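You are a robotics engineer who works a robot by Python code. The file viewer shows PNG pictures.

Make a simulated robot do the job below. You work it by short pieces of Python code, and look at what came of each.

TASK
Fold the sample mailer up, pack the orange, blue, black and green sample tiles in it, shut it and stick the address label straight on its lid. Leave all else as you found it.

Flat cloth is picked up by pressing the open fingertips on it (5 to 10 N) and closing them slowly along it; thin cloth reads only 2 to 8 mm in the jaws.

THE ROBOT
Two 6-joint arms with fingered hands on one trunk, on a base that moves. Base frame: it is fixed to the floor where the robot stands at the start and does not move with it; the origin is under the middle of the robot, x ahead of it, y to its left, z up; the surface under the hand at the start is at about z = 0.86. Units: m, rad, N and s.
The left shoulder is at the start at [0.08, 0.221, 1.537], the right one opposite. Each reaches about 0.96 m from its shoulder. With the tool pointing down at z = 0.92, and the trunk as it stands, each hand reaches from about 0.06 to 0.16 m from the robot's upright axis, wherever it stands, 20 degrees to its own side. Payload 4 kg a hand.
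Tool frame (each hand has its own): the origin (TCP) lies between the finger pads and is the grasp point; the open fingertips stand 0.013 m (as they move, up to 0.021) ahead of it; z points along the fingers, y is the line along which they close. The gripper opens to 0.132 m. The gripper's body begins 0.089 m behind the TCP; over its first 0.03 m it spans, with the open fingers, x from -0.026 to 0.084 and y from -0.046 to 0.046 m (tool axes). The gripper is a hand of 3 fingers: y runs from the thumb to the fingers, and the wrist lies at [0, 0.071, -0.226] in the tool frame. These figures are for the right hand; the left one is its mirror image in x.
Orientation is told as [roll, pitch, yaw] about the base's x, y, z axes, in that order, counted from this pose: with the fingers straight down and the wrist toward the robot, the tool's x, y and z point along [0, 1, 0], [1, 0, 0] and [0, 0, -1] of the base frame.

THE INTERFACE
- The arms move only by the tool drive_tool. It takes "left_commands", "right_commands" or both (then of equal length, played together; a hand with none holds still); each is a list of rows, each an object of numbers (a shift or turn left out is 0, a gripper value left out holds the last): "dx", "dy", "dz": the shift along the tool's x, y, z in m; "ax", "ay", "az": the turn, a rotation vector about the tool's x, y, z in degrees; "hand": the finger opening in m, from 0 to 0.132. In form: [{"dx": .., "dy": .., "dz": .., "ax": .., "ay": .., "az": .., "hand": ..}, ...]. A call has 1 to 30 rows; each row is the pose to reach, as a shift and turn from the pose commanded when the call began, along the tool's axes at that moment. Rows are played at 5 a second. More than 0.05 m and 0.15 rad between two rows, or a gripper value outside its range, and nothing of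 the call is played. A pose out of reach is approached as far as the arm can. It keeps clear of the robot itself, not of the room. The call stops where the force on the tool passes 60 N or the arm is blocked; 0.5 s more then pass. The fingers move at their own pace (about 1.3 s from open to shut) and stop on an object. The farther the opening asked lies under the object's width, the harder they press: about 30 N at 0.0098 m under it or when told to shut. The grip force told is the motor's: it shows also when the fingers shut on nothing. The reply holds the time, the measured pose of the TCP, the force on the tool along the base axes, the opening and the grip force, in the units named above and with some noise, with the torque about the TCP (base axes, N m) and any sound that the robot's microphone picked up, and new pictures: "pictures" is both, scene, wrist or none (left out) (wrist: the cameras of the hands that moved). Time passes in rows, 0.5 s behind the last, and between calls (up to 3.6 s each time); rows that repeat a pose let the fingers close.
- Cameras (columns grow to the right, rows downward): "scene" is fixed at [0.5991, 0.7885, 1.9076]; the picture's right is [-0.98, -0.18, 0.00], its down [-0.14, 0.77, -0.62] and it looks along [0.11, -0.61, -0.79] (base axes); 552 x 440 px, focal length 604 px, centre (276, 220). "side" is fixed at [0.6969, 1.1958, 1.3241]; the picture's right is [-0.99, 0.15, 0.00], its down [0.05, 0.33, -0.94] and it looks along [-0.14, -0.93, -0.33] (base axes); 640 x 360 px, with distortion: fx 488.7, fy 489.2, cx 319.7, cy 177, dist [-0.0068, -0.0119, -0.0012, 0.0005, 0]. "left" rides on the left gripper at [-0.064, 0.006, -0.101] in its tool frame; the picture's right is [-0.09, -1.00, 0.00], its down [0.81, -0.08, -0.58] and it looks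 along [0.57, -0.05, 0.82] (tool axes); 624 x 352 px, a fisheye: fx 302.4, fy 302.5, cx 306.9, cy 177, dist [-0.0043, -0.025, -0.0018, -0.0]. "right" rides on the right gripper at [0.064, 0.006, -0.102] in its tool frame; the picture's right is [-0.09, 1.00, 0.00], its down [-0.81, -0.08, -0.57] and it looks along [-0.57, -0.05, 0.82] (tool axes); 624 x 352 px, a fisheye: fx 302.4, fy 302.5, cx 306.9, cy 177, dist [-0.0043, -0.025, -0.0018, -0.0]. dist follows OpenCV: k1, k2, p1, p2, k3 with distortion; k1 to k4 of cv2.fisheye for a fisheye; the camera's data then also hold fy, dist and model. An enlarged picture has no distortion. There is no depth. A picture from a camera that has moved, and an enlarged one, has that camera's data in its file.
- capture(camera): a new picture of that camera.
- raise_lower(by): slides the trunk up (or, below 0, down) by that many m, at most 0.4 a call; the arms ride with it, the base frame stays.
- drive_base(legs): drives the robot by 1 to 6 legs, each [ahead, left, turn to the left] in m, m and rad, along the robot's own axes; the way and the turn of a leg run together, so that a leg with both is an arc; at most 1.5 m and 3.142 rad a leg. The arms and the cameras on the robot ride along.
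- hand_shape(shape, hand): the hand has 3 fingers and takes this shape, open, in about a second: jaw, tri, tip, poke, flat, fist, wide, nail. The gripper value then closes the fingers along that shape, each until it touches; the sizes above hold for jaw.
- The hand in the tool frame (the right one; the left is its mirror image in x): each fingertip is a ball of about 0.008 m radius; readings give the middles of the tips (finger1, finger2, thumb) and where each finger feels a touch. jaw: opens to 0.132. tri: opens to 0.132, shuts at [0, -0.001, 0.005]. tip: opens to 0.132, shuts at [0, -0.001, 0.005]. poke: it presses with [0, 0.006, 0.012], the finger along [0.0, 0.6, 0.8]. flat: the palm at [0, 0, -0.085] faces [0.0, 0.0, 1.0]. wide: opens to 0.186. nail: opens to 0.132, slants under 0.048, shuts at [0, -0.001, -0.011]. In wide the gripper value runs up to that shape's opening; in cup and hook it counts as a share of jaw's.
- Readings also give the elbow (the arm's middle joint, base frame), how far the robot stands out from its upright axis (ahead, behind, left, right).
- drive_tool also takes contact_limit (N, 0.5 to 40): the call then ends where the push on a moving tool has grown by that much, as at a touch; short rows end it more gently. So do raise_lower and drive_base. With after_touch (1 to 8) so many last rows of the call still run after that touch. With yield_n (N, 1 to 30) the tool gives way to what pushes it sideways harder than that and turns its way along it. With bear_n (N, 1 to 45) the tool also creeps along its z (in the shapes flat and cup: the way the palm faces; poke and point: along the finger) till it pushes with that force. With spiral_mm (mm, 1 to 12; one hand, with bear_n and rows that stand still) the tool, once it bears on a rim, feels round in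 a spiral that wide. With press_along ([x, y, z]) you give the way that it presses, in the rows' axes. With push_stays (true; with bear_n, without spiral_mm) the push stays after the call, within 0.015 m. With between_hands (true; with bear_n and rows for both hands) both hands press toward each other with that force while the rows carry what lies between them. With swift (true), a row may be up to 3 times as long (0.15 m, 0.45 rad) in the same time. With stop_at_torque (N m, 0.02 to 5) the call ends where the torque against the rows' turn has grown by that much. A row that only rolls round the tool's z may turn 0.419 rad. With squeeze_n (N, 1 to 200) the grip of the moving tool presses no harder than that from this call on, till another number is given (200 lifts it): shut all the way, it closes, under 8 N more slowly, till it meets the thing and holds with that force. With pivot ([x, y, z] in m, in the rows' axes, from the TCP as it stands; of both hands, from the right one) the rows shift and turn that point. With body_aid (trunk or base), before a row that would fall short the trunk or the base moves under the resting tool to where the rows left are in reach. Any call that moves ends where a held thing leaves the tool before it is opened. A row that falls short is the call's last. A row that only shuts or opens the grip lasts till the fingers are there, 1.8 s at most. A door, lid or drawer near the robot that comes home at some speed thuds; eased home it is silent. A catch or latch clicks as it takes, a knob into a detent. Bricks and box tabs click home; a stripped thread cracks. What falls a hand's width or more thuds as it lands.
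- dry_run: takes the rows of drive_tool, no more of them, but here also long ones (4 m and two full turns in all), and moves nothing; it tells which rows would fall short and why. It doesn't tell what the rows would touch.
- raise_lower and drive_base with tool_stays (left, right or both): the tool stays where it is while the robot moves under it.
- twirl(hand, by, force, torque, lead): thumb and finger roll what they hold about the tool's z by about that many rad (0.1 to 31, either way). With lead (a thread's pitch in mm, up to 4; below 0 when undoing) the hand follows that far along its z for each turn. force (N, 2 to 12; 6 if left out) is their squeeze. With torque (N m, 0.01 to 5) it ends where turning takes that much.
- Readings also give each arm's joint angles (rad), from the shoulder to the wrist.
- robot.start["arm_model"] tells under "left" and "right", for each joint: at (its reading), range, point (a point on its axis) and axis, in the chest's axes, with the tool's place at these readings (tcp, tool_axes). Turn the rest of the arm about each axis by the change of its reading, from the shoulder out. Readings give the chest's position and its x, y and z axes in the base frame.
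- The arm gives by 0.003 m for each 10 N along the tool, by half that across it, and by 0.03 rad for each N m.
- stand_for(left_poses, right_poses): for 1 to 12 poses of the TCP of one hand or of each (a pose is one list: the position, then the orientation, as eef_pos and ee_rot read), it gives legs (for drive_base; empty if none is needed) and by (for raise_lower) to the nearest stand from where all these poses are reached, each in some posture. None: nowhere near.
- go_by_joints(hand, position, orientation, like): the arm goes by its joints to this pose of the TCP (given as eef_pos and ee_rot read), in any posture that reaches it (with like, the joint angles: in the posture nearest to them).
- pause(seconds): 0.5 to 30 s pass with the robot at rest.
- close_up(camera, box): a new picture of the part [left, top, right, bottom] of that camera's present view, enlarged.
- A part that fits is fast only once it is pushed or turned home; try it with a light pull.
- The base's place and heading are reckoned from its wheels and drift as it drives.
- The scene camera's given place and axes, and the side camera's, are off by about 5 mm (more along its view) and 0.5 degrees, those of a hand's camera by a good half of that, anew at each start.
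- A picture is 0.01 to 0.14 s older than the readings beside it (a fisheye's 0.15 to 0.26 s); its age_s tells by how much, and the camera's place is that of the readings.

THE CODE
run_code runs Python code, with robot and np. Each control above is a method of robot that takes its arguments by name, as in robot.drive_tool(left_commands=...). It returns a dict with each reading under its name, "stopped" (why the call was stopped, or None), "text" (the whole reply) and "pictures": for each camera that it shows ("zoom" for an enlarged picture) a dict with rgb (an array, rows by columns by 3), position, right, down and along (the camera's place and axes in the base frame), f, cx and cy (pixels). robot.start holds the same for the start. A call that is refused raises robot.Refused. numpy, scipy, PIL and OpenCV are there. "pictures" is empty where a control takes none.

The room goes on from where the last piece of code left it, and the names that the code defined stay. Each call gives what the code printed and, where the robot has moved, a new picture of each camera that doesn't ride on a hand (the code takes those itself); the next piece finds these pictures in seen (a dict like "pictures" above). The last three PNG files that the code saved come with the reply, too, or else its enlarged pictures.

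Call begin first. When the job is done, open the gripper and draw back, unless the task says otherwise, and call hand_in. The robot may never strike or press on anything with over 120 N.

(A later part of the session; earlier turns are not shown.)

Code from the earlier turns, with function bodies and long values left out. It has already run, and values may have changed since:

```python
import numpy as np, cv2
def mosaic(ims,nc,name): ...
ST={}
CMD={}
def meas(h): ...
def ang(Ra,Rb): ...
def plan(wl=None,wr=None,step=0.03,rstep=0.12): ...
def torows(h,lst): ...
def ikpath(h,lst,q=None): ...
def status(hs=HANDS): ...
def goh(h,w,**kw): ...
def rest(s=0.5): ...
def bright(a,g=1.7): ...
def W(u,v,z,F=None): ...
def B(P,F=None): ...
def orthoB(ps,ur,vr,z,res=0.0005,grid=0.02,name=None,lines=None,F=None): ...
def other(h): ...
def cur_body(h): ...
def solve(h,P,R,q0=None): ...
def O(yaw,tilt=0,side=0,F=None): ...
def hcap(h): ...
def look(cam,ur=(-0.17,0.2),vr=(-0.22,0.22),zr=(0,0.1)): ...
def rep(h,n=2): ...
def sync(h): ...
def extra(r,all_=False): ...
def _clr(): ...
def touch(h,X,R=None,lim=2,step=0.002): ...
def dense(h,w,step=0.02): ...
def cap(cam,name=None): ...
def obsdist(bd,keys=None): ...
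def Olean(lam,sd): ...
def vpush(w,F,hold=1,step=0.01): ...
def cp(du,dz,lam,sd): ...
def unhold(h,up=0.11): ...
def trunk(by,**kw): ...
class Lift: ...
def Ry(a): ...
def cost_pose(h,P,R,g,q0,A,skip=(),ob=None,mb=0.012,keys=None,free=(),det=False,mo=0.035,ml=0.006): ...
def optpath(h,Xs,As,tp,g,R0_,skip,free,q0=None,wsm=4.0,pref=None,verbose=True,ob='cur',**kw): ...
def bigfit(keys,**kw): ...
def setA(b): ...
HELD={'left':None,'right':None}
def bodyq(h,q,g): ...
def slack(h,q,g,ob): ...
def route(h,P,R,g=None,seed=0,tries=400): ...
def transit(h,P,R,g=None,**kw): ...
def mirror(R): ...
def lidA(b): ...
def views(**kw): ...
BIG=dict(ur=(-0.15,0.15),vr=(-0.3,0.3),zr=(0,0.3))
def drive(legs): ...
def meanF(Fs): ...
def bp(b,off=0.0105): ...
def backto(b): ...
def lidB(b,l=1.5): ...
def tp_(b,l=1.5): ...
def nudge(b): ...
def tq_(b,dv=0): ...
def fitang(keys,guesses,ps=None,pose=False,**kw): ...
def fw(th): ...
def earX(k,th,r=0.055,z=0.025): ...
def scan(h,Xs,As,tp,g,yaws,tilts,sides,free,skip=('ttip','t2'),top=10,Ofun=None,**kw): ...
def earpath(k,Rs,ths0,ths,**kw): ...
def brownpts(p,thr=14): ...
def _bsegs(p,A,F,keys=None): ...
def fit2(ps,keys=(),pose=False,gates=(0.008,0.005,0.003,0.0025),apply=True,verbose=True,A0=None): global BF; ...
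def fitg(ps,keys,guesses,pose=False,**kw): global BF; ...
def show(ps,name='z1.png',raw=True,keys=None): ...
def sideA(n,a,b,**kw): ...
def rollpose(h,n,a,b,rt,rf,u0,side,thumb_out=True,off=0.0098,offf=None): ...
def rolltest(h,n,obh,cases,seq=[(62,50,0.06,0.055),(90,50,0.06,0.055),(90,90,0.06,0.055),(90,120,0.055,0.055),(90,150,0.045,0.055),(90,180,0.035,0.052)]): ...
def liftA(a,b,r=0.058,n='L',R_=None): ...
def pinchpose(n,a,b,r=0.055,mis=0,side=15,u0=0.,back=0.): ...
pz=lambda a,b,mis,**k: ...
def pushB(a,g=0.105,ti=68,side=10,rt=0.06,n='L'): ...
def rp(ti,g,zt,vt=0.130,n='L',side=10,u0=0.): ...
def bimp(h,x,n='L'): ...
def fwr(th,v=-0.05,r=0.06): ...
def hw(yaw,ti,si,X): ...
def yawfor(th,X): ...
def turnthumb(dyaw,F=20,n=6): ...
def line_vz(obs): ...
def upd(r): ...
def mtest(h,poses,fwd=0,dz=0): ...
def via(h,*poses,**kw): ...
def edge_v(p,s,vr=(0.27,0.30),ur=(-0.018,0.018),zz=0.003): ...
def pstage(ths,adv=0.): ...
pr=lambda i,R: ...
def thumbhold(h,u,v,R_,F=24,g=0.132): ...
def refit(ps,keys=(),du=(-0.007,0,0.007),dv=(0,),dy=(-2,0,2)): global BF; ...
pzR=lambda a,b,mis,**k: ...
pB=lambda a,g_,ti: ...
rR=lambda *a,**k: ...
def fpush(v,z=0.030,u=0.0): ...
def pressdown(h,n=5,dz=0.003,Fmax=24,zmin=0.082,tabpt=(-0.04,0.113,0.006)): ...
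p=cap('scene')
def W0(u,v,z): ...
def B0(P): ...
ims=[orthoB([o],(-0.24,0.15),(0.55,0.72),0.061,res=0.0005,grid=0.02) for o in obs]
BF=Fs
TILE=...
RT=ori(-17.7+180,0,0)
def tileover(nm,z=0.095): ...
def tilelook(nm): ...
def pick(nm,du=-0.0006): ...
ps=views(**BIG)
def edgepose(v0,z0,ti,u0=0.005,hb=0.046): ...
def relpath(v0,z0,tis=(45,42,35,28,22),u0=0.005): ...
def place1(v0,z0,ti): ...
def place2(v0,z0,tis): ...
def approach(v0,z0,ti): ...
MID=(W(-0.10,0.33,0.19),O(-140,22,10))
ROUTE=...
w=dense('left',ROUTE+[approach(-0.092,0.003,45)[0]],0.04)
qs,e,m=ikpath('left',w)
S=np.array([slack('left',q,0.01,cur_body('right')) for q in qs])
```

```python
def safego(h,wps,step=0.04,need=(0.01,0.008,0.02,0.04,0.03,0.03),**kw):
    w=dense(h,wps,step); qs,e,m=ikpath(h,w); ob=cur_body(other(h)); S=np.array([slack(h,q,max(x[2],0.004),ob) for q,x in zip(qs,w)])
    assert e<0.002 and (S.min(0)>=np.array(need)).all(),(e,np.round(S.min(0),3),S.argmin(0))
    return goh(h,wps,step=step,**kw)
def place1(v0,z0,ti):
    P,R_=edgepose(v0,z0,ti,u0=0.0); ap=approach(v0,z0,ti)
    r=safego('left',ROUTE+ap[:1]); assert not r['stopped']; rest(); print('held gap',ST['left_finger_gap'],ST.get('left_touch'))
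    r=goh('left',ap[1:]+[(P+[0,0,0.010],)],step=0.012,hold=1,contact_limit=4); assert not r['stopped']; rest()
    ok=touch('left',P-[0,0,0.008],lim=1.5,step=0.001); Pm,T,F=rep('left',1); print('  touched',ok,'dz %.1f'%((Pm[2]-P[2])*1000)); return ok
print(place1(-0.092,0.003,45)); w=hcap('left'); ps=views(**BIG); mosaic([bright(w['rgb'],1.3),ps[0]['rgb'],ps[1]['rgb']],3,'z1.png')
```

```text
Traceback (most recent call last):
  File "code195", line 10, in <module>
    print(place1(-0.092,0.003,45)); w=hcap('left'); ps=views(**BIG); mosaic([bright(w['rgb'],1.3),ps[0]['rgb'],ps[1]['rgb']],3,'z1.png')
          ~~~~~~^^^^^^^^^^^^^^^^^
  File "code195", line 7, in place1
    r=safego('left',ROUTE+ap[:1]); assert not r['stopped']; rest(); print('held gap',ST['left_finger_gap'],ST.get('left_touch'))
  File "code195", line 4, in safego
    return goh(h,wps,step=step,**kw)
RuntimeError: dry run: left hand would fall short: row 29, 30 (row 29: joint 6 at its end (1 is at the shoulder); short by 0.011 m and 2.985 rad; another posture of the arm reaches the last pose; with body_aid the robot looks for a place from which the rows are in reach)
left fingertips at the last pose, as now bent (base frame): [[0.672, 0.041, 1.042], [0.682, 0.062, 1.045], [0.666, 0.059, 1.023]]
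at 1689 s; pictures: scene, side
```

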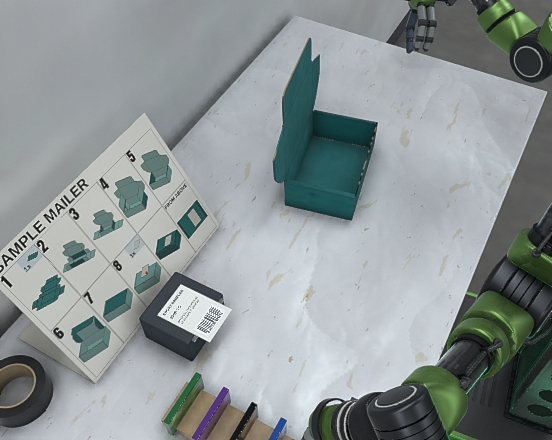

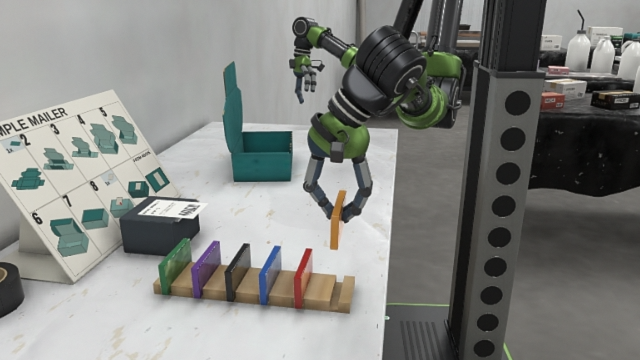

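```python
import datetime, inspect, glob
import re
txt={f:open(f).read() for f in sorted(glob.glob('/workdir/runs/start0/lib*.py'))}
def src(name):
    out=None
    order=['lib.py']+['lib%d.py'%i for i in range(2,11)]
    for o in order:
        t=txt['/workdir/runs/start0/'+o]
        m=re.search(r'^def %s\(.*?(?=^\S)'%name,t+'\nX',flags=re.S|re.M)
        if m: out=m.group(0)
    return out
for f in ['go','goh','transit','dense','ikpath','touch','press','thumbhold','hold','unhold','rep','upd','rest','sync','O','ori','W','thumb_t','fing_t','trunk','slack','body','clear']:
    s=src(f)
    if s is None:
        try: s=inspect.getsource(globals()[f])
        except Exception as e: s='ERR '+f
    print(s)
```

```text
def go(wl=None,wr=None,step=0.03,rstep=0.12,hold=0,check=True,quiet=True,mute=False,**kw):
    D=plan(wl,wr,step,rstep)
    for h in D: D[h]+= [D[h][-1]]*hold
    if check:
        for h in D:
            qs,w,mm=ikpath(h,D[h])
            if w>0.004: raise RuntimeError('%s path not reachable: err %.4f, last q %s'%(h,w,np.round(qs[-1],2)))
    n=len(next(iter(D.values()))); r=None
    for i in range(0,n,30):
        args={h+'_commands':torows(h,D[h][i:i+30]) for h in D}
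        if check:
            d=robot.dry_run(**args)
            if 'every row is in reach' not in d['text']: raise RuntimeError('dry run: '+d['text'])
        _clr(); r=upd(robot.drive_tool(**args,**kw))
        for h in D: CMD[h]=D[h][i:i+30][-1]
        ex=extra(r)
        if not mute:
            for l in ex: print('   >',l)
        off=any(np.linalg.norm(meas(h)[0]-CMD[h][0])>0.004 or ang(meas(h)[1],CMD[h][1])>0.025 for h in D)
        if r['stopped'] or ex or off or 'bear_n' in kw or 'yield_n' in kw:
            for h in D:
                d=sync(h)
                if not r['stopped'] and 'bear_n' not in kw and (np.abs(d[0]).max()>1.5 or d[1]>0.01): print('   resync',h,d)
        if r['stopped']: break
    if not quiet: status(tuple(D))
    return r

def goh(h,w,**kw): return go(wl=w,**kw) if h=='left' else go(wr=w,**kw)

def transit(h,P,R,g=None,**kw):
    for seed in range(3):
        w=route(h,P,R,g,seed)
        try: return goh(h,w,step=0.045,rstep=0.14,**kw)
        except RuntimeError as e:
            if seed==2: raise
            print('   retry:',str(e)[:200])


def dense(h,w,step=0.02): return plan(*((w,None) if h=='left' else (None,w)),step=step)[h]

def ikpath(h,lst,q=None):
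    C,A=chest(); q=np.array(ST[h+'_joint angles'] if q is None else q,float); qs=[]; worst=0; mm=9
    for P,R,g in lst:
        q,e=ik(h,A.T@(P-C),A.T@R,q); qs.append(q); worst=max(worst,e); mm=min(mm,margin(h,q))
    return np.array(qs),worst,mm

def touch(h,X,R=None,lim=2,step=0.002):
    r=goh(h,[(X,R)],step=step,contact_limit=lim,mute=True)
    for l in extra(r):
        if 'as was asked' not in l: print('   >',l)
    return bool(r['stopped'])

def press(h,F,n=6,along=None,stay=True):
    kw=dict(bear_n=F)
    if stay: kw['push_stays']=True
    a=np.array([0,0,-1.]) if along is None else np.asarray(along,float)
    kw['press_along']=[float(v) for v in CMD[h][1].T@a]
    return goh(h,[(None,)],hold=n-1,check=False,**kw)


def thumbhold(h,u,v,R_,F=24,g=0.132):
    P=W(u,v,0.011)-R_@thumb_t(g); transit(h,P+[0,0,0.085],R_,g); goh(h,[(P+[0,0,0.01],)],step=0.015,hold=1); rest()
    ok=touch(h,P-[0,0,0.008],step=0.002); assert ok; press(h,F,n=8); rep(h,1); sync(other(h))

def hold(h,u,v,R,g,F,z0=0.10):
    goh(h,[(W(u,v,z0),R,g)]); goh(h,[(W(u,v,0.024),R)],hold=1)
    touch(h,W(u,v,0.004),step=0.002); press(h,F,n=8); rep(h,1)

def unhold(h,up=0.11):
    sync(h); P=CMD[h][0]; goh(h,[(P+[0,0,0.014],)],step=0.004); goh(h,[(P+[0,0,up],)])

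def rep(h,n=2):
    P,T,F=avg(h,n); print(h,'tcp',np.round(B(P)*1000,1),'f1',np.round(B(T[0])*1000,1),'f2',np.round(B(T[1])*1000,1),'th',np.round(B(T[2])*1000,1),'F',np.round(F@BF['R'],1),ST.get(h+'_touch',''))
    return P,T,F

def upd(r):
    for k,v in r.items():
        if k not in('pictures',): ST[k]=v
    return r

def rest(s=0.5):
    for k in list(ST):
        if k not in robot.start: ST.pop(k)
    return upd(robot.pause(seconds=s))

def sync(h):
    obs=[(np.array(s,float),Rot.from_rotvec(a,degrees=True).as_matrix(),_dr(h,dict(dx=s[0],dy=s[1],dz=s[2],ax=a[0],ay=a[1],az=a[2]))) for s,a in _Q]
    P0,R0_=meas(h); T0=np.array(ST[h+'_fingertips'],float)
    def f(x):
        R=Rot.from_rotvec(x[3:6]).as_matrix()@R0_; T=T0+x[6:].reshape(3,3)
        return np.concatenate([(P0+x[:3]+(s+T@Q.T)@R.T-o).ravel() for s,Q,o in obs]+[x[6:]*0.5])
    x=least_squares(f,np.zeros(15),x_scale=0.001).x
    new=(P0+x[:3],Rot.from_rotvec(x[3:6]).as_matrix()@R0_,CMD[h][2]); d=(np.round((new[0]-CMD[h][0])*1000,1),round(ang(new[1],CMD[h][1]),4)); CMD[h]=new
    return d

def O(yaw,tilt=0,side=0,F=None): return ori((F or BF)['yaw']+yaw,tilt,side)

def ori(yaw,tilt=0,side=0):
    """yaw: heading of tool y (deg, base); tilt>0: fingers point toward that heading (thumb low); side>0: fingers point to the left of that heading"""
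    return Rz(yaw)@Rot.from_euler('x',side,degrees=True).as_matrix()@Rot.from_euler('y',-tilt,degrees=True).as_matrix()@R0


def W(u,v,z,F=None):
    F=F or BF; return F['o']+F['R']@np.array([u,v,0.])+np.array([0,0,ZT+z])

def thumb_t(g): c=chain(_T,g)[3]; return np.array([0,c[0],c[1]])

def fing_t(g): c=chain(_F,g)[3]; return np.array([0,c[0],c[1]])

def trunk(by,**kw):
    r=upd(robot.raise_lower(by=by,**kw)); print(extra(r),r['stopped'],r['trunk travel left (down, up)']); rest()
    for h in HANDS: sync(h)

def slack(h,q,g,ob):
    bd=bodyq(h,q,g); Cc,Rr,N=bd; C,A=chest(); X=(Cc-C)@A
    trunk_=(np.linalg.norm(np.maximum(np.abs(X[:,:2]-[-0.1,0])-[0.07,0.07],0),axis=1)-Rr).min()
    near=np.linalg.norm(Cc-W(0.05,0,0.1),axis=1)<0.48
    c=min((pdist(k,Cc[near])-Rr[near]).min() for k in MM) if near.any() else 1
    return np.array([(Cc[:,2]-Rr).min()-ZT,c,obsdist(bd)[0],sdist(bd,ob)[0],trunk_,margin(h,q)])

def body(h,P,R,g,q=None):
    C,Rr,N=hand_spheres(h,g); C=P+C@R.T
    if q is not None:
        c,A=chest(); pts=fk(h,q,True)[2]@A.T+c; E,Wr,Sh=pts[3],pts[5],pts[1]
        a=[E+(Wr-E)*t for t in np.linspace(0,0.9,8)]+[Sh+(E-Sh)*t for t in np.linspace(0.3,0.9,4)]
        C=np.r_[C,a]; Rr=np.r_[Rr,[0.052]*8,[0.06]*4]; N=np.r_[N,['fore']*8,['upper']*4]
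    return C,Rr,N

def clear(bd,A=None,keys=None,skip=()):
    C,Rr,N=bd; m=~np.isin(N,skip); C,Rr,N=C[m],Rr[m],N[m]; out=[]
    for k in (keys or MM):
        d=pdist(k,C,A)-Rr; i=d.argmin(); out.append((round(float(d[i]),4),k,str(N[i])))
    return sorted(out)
at 1689 s; pictures: none, as the robot has not moved
```

```python
code='''
def go(wl=None,wr=None,step=0.03,rstep=0.12,hold=0,check=True,quiet=True,mute=False,**kw):
    D=plan(wl,wr,step,rstep)
    for h in D: D[h]+= [D[h][-1]]*hold
    if check:
        for h in D:
            qs,w,mm=ikpath(h,D[h])
            if w>0.004: raise RuntimeError('%s path not reachable: err %.4f, last q %s'%(h,w,np.round(qs[-1],2)))
    n=len(next(iter(D.values()))); r=None; i=0
    while i<n:
        j=i+1
        while j<n and j-i<30 and all(ang(CMD[h][1],D[h][j][1])<2.5 for h in D): j+=1
        args={h+'_commands':torows(h,D[h][i:j]) for h in D}
        if check:
            d=robot.dry_run(**args)
            if 'every row is in reach' not in d['text']: raise RuntimeError('dry run: '+d['text'])
        _clr(); r=upd(robot.drive_tool(**args,**kw))
        for h in D: CMD[h]=D[h][j-1]
        ex=extra(r)
        if not mute:
            for l in ex: print('   >',l)
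        off=any(np.linalg.norm(meas(h)[0]-CMD[h][0])>0.004 or ang(meas(h)[1],CMD[h][1])>0.025 for h in D)
        if r['stopped'] or ex or off or 'bear_n' in kw or 'yield_n' in kw:
            for h in D:
                d=sync(h)
                if not r['stopped'] and 'bear_n' not in kw and (np.abs(d[0]).max()>1.5 or d[1]>0.01): print('   resync',h,d)
        if r['stopped']: break
        i=j
    if not quiet: status(tuple(D))
    return r
'''
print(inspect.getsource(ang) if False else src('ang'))
open('/workdir/runs/start0/lib11.py','w').write(code); exec(code)
print(go.__globals__ is globals(), goh.__globals__ is globals())
ok=place1(-0.092,0.003,45)
ps=[hcap('left'),cap('side'),cap('scene')]
mosaic([p['rgb'] for p in ps],2,'m1')
```

```text
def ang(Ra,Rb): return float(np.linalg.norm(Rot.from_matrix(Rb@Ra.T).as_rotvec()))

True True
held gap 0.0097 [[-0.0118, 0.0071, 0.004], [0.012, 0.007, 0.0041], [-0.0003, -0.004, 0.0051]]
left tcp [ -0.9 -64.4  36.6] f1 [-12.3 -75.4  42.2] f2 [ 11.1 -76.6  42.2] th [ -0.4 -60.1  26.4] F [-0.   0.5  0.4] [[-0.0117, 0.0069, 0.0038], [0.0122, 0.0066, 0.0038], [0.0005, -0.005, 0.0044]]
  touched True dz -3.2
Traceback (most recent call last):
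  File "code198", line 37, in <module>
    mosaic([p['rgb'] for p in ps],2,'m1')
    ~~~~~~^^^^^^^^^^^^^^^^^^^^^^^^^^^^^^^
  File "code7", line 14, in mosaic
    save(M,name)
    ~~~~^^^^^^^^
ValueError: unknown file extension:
at 1710 s; pictures: scene, side
```

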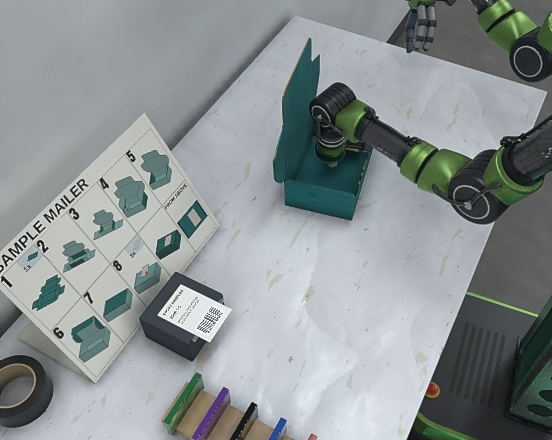

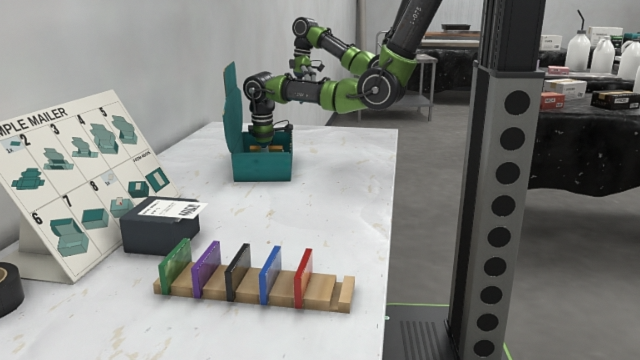

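```python
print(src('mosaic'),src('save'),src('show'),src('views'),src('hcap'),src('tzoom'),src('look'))
mosaic([ps[0]['rgb']],1,'m1.png')
```

```text
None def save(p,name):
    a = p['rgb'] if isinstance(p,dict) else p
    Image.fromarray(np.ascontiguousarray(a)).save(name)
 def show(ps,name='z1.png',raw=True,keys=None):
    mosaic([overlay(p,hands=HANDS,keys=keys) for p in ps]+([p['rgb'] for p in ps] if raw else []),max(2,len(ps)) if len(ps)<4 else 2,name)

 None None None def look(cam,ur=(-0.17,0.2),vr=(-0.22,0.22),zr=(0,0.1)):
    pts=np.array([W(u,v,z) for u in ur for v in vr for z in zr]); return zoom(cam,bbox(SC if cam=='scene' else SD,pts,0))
at 1710 s; pictures: m1.png
```

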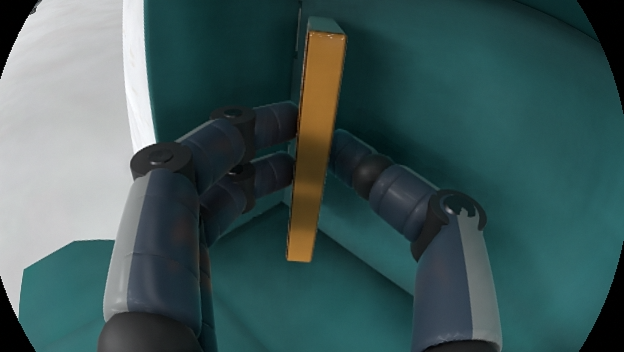

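```python
ims=place2(-0.092,0.003,(45,45,42,38,35))
rest(); p=hcap('left'); ims.append(p['rgb'])
mosaic(ims,3,'m1.png')
```

```text
left tcp [ -0.4 -66.3  48.1] f1 [-12.  -85.5  60.9] f2 [ 10.7 -85.6  59.7] th [ -0.4 -52.4  27.9] F [ 0.4  0.2 -0.1] 
left tcp [  0.5 -32.4  34.9] f1 [-11.  -53.7  44.2] f2 [ 11.7 -53.4  43.1] th [  1. -15.  18.] F [-0.3 -0.1 -0.1] 
Traceback (most recent call last):
  File "code200", line 1, in <module>
    ims=place2(-0.092,0.003,(45,45,42,38,35))
  File "code191", line 15, in place2
    rep('left',1); P,R_,_=CMD['left']; goh('left',[(P+[0,0,0.04],),(P+BF['R']@[-0.01,0.0,0.13],)],step=0.02); return ims
                                       ~~~^^^^^^^^^^^^^^^^^^^^^^^^^^^^^^^^^^^^^^^^^^^^^^^^^^^^^^^^^^^^^^^^^^
RuntimeError: left path not reachable: err 0.0162, last q [-0.39  0.34  0.    1.67 -0.08 -2.01 -1.12]
at 1720 s; pictures: scene, side
```

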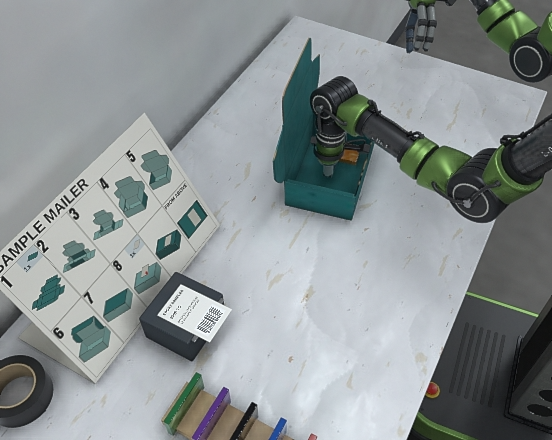

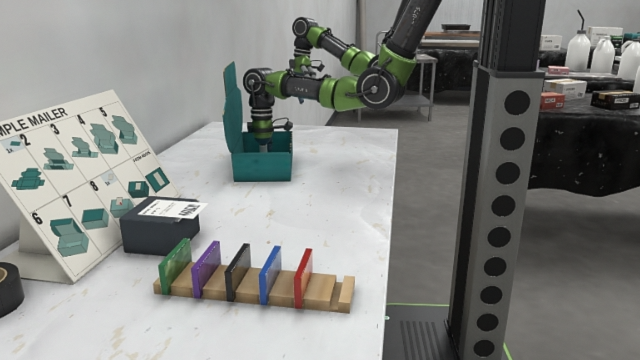

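```python
p0=hcap('left')
P,R_,_=CMD['left']
r=safego('left',[(P+[0,0,0.035],O(-90,38,0)),(P+BF['R']@[-0.005,0.0,0.085],O(-90,46,5)),(P+BF['R']@[-0.01,0.0,0.125],O(-90,50,14))],step=0.02,need=(0.005,0.003,0.02,0.04,0.03,0.0))
rest(); p=hcap('left')
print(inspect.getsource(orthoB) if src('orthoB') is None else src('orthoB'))
mosaic([p0['rgb'],p['rgb']],2,'m1.png')
```

```text
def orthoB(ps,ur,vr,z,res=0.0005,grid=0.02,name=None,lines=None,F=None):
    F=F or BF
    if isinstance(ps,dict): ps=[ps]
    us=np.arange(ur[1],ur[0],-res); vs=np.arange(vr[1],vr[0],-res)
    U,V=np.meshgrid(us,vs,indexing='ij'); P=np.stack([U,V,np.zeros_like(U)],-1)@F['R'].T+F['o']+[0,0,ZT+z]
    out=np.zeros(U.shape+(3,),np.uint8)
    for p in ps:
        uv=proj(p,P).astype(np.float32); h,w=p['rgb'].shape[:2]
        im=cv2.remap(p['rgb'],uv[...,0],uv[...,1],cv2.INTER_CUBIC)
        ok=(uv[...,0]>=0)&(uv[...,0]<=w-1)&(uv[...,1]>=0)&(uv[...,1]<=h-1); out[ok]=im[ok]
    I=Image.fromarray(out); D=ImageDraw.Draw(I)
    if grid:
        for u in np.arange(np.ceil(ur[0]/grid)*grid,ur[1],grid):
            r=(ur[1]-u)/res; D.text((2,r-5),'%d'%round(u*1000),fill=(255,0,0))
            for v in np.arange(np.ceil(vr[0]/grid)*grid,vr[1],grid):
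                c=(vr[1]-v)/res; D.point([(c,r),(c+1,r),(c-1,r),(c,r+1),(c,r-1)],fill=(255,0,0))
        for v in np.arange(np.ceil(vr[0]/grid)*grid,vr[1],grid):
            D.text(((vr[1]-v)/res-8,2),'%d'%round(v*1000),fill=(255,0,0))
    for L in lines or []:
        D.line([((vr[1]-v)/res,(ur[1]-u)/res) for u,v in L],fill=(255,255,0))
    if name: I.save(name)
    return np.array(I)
at 1724 s; pictures: scene, side, m1.png
```

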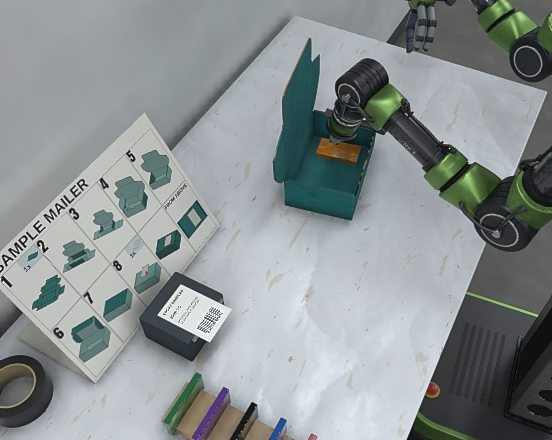

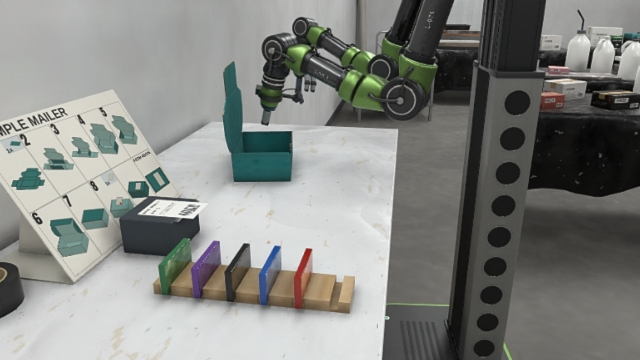

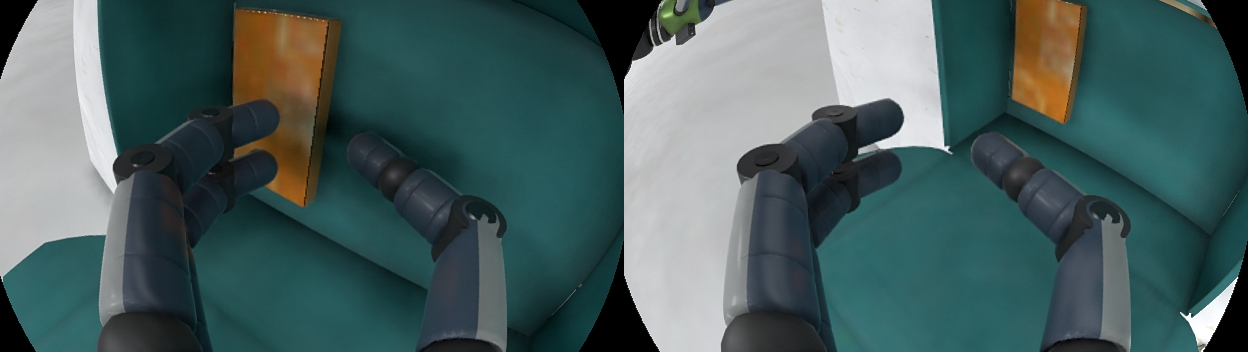

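```python
def tileview(z=0.015,name='m1.png'):
    p=hcap('left'); s=look('scene',(-0.09,0.09),(-0.135,0.135),(0,0.09))
    L=[[(-0.075,-0.1115),(0.075,-0.1115),(0.075,0.1115),(-0.075,0.1115),(-0.075,-0.1115)]]
    a=orthoB(p,(-0.10,0.10),(-0.14,0.14),z,res=0.0005,lines=L); b=orthoB(s,(-0.10,0.10),(-0.14,0.14),z,res=0.0005,lines=L)
    mosaic([a,b],2,name)
tileview()
```

```text
at 1724 s; pictures: scene, side, m1.png
```

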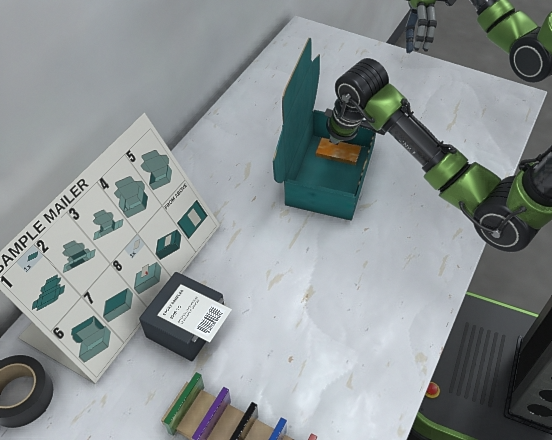

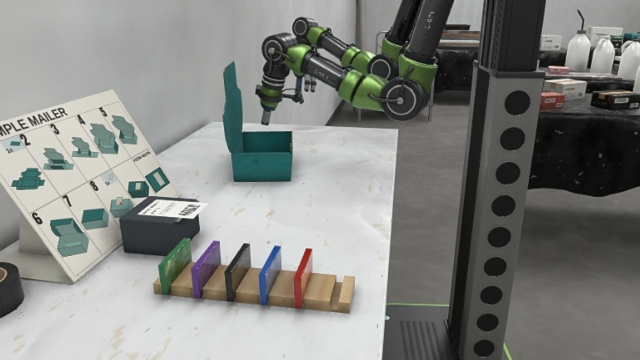

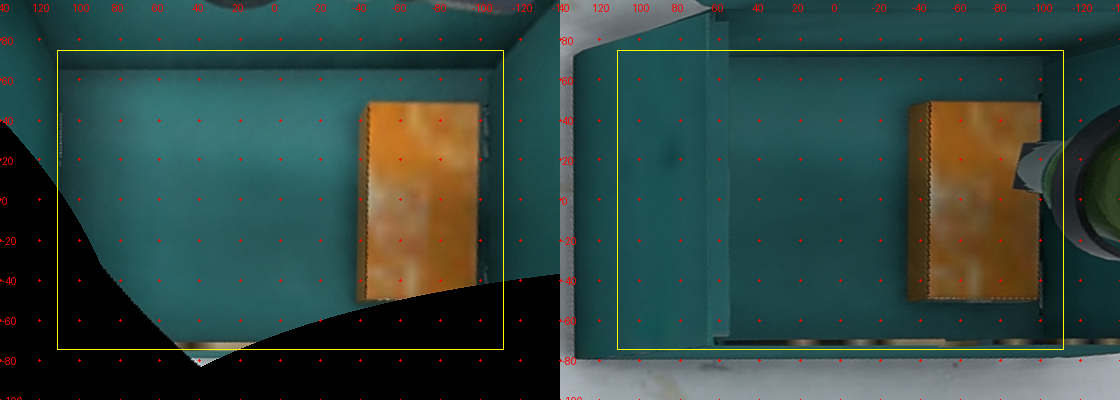

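```python
print(TILE)
def fetch(nm):
    rt=[(P,R_,0.026) for P,R_ in ROUTE[::-1]]
    r=safego('left',rt+[(W0(*TILE[nm],0.158),RT,0.026)],need=(0.01,0.008,0.02,0.04,0.03,0.0)); assert not r['stopped']
    r=goh('left',[tileover(nm)],step=0.02,hold=1); assert not r['stopped']
    return tilelook(nm)
im=fetch('blue'); mosaic([im,hcap('left')['rgb']],2,'m1.png')
```

```text
{'orange': (-0.1814, 0.662), 'red': (-0.1268, 0.655), 'blue': (-0.0715, 0.6475), 'black': (-0.016, 0.639), 'purple': (0.0397, 0.631), 'green': (0.0958, 0.623)}
at 1737 s; pictures: scene, side, m1.png
```

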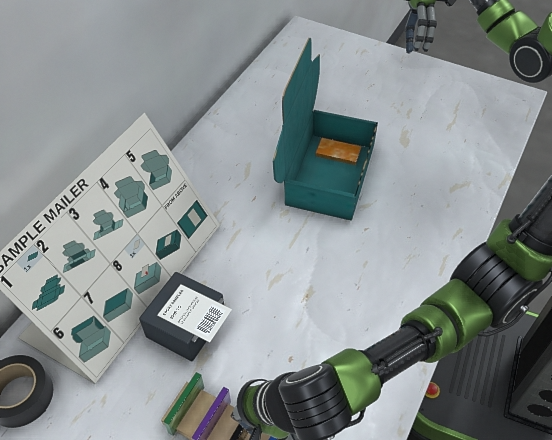

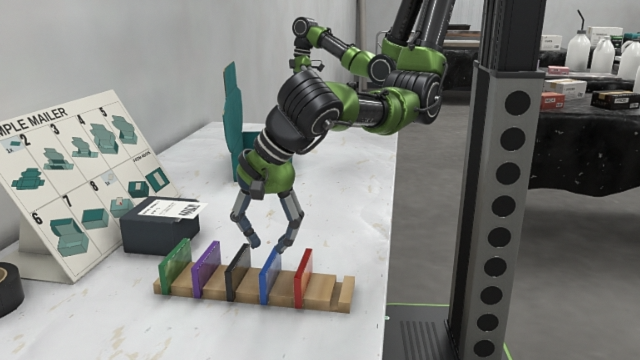

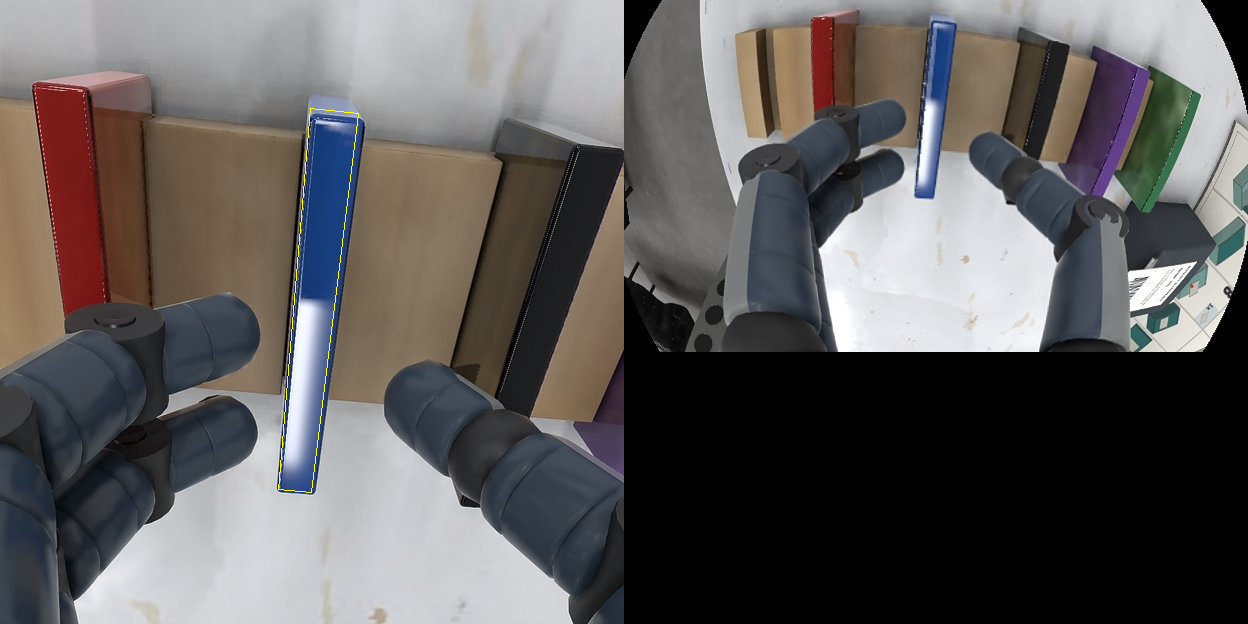

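```python
def place2(v0,z0,tis):
    HELD['left']=None; w=relpath(v0,z0,tis,u0=0.0); sync('left')
    P,R_,_=CMD['left']
    goh('left',[(P+[0,0,0.0005],R_,0.016)],hold=1,mute=True); goh('left',[w[0]],step=0.004,hold=2,mute=True); rep('left',1); ims=[hcap('left')['rgb']]
    for x in w[1:]:
        for k in range(3):
            r=goh('left',[x],step=0.003,mute=True)
            if not r['stopped']: break
        ims.append(cap('left')['rgb'])
    rep('left',1); return ims
def retreat(ti):
    P,R_,_=CMD['left']; z=B(P)[2]; v=B(P)[1]
    return safego('left',[(P+[0,0,0.035],O(-90,max(ti+5,25),0)),(W(-0.005,v,0.12),O(-90,42,5)),(W(-0.01,v,0.16),O(-90,50,14))],step=0.02,need=(0.005,0.003,0.02,0.04,0.03,0.0))
pick('blue')
ok=place1(-0.027,0.003,42)
mosaic([hcap('left')['rgb']],1,'m1.png')
```

```text
blue gap 0.0076 grip 14.9 F [-0.   0.1 -0.2] [[-0.0102, 0.0069, 0.0052], [0.0123, 0.0072, 0.005], [-0.0005, -0.005, 0.0041]]
  lifted: gap 0.0072 F [-0.07  0.11 -0.78]
held gap 0.0076 [[-0.0119, 0.0055, 0.0042], [0.0119, 0.0061, 0.0046], [-0.0002, -0.0055, 0.0044]]
left tcp [-1.  -0.9 38.6] f1 [-13.  -12.7  42.7] f2 [  9.7 -13.4  41.9] th [-1.1  4.5 28.4] F [0.4 0.4 0.3] [[-0.0112, 0.0066, 0.0048], [0.0122, 0.0069, 0.0044], [0.0, -0.0046, 0.0036]]
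  touched True dz -2.6
at 1767 s; pictures: scene, side, m1.png
```

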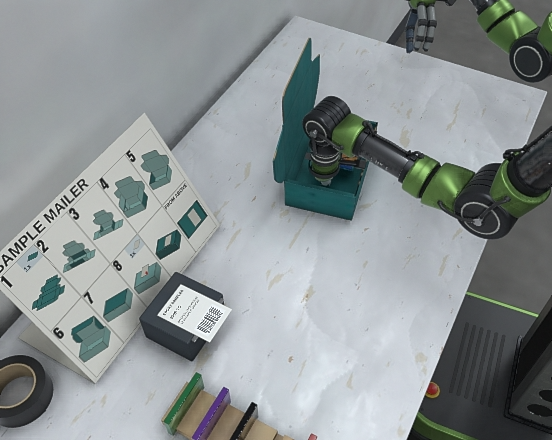

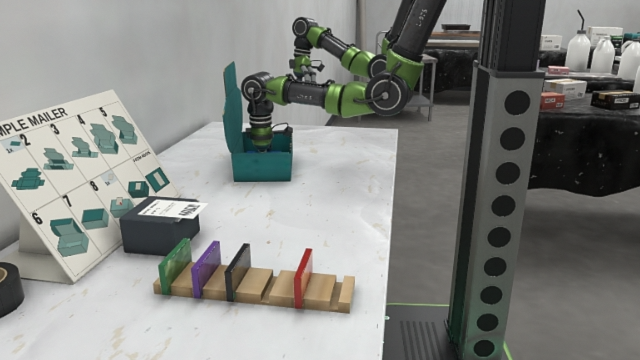

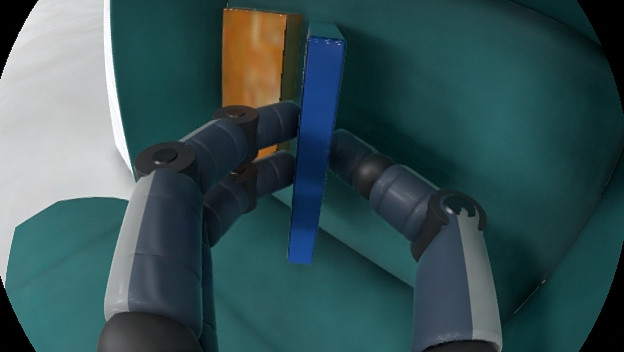

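```python
ims=place2(-0.027,0.003,(42,36,28,20,15)); mosaic(ims,3,'m2.png')
retreat(15); rest(); tileview()
```

```text
left tcp [-0.1 -1.4 47.3] f1 [-12.2 -21.   58.2] f2 [ 11.8 -21.   58.3] th [-0.4 13.5 28.4] F [-0.2  0.1 -0.5] 
left tcp [-0.3 27.5 27.9] f1 [-12.4   5.1  28.7] f2 [11.6  5.  28.8] th [-0.6 49.3 17.7] F [ 0.1  0.1 -0. ]
at 1780 s; pictures: scene, side, m2.png, m1.png
```

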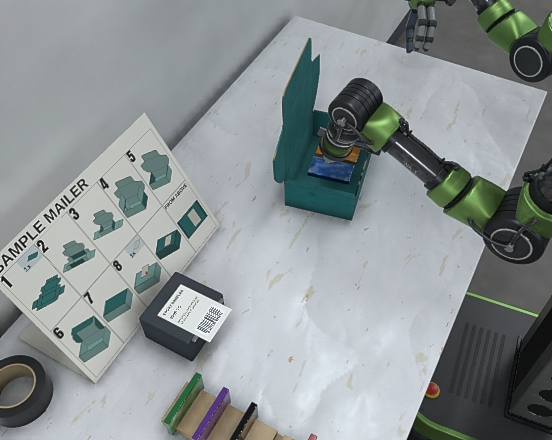

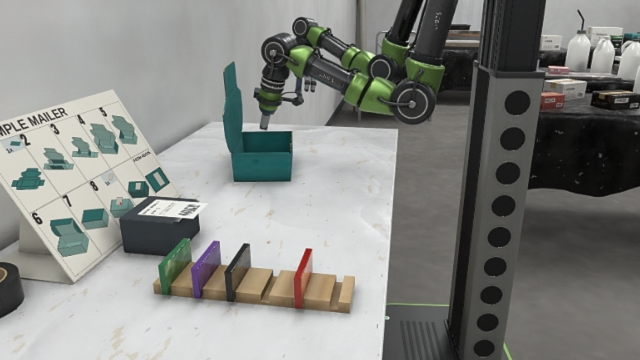

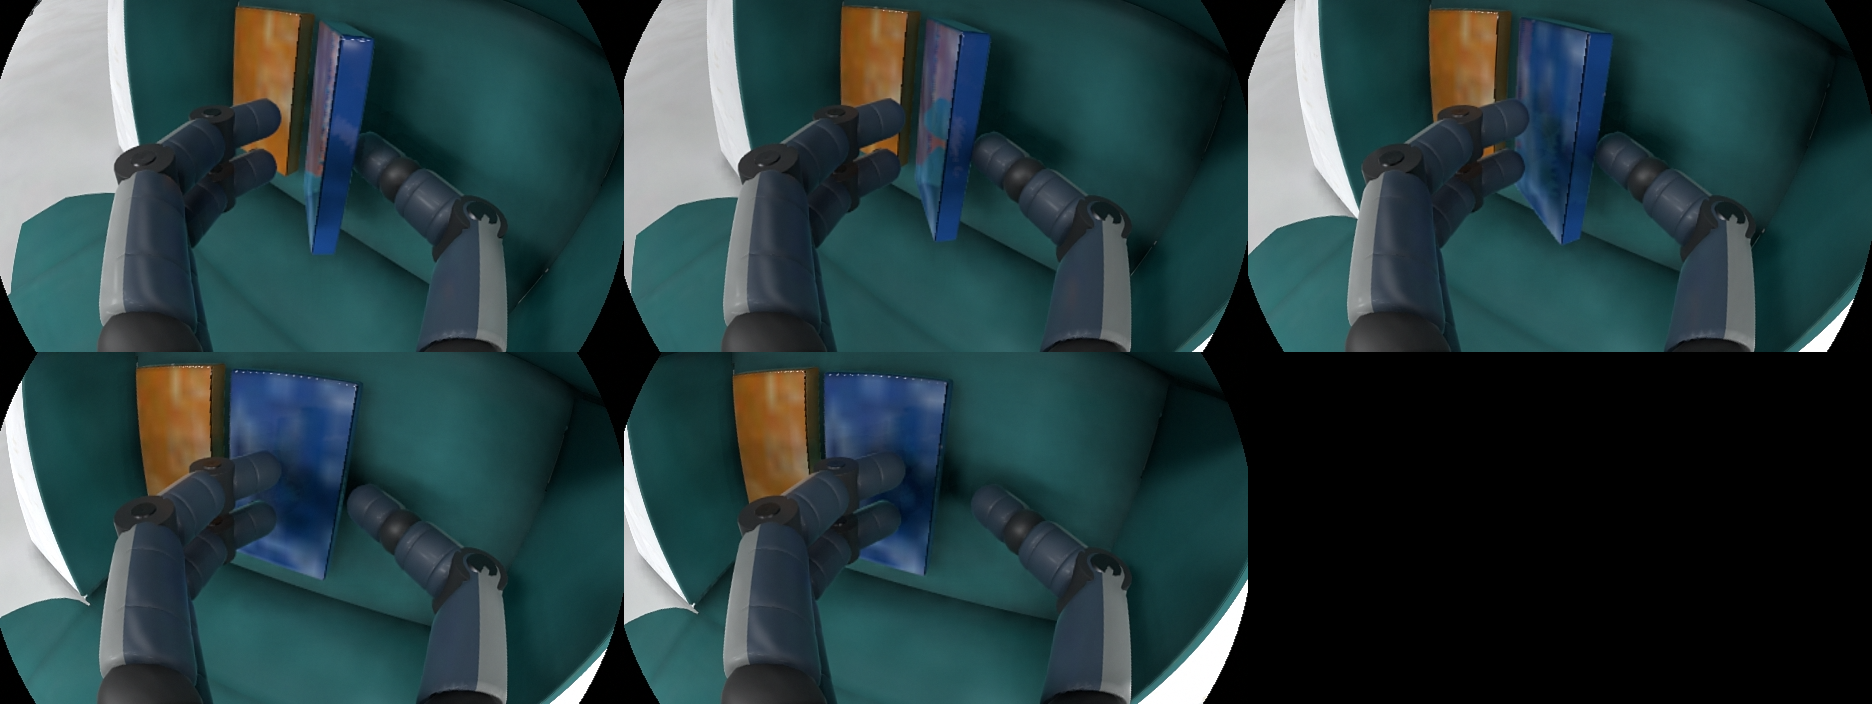

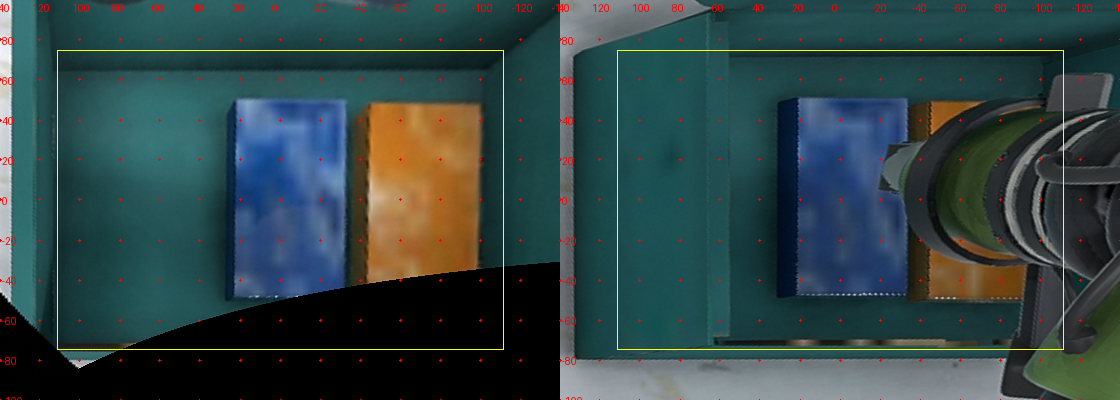

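```python
im=fetch('black'); mosaic([im],1,'m1.png')
```

```text
at 1792 s; pictures: scene, side, m1.png
```

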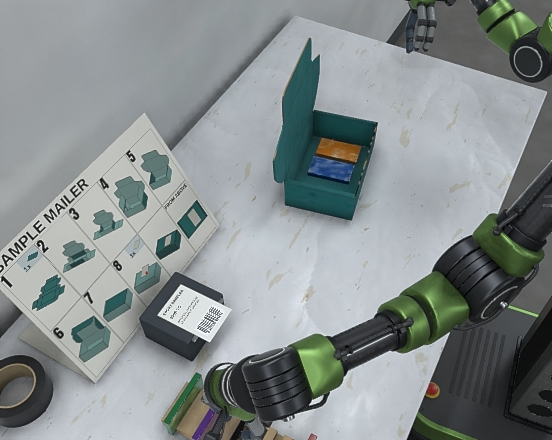

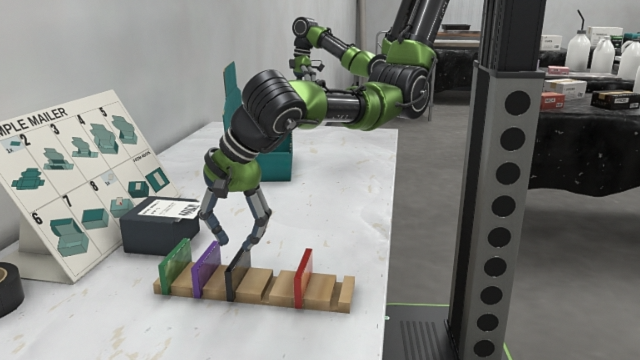

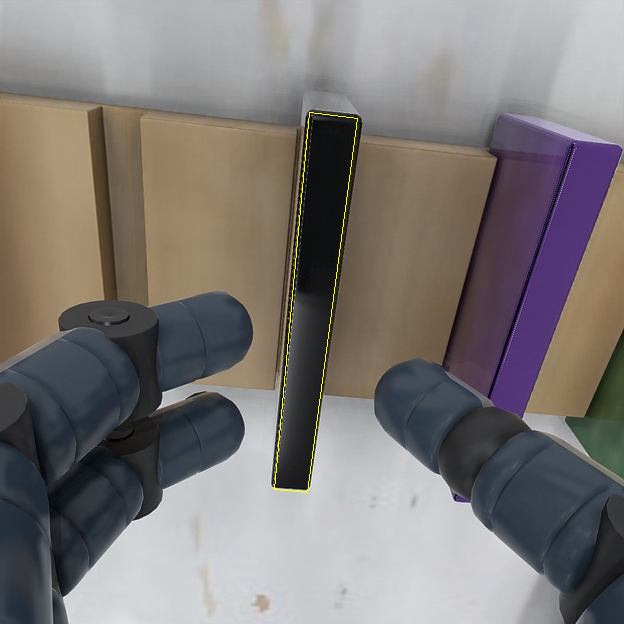

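```python
pick('black')
ok=place1(-0.086,0.015,45)
mosaic([hcap('left')['rgb']],1,'m1.png')
```

```text
black gap 0.0082 grip 15.2 F [-0.4 -0.1 -0.4] [[-0.0106, 0.0062, 0.0049], [0.0113, 0.0062, 0.0047], [-0.0001, -0.0063, 0.0034]]
  lifted: gap 0.0083 F [-0.21  0.24 -0.76]
held gap 0.0077 [[-0.0107, 0.0054, 0.0057], [0.0123, 0.0053, 0.004], [0.0004, -0.0067, 0.0036]]
left tcp [  1.3 -58.7  49.7] f1 [-11.2 -70.1  54.1] f2 [ 13.2 -70.9  54.6] th [  1.4 -53.6  37.9] F [0.6 0.1 0.4] [[-0.0104, 0.0058, 0.0046], [0.0125, 0.0055, 0.0043], [0.0003, -0.0065, 0.0042]]
  touched True dz -2.1
at 1823 s; pictures: scene, side, m1.png
```

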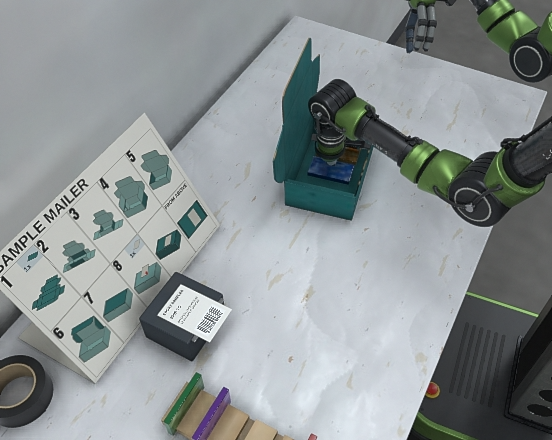

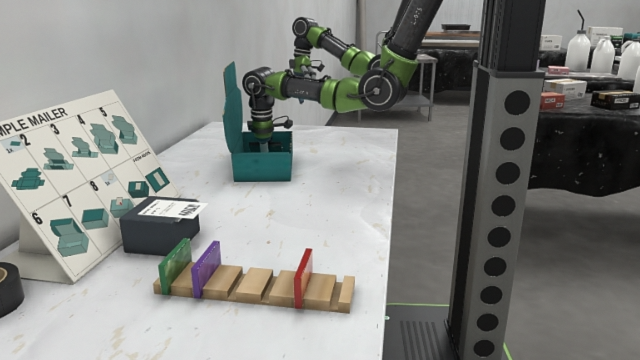

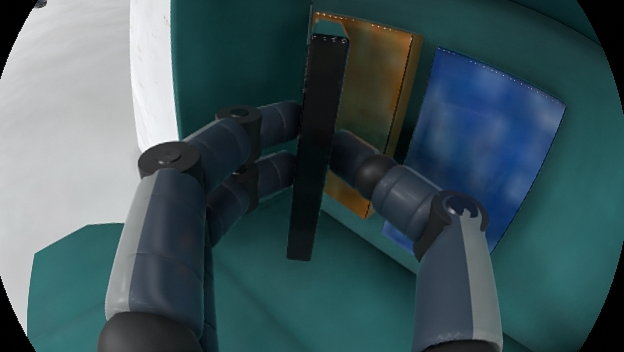

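```python
ims=place2(-0.086,0.015,(45,45,42,38,35)); mosaic(ims,3,'m2.png')
retreat(35); rest(); tileview(0.025)
```

```text
left tcp [  0.4 -60.9  59.2] f1 [-11.9 -79.8  71.2] f2 [ 12.  -80.9  70.9] th [  1.3 -46.9  39.5] F [ 0.1  0.2 -0.1] 
left tcp [  0.2 -26.3  44.6] f1 [-12.2 -47.   53.2] f2 [ 11.7 -48.1  52.6] th [  0.3 -10.2  28.4] F [-0.1 -0.3 -0.1]
at 1836 s; pictures: scene, side, m2.png, m1.png
```

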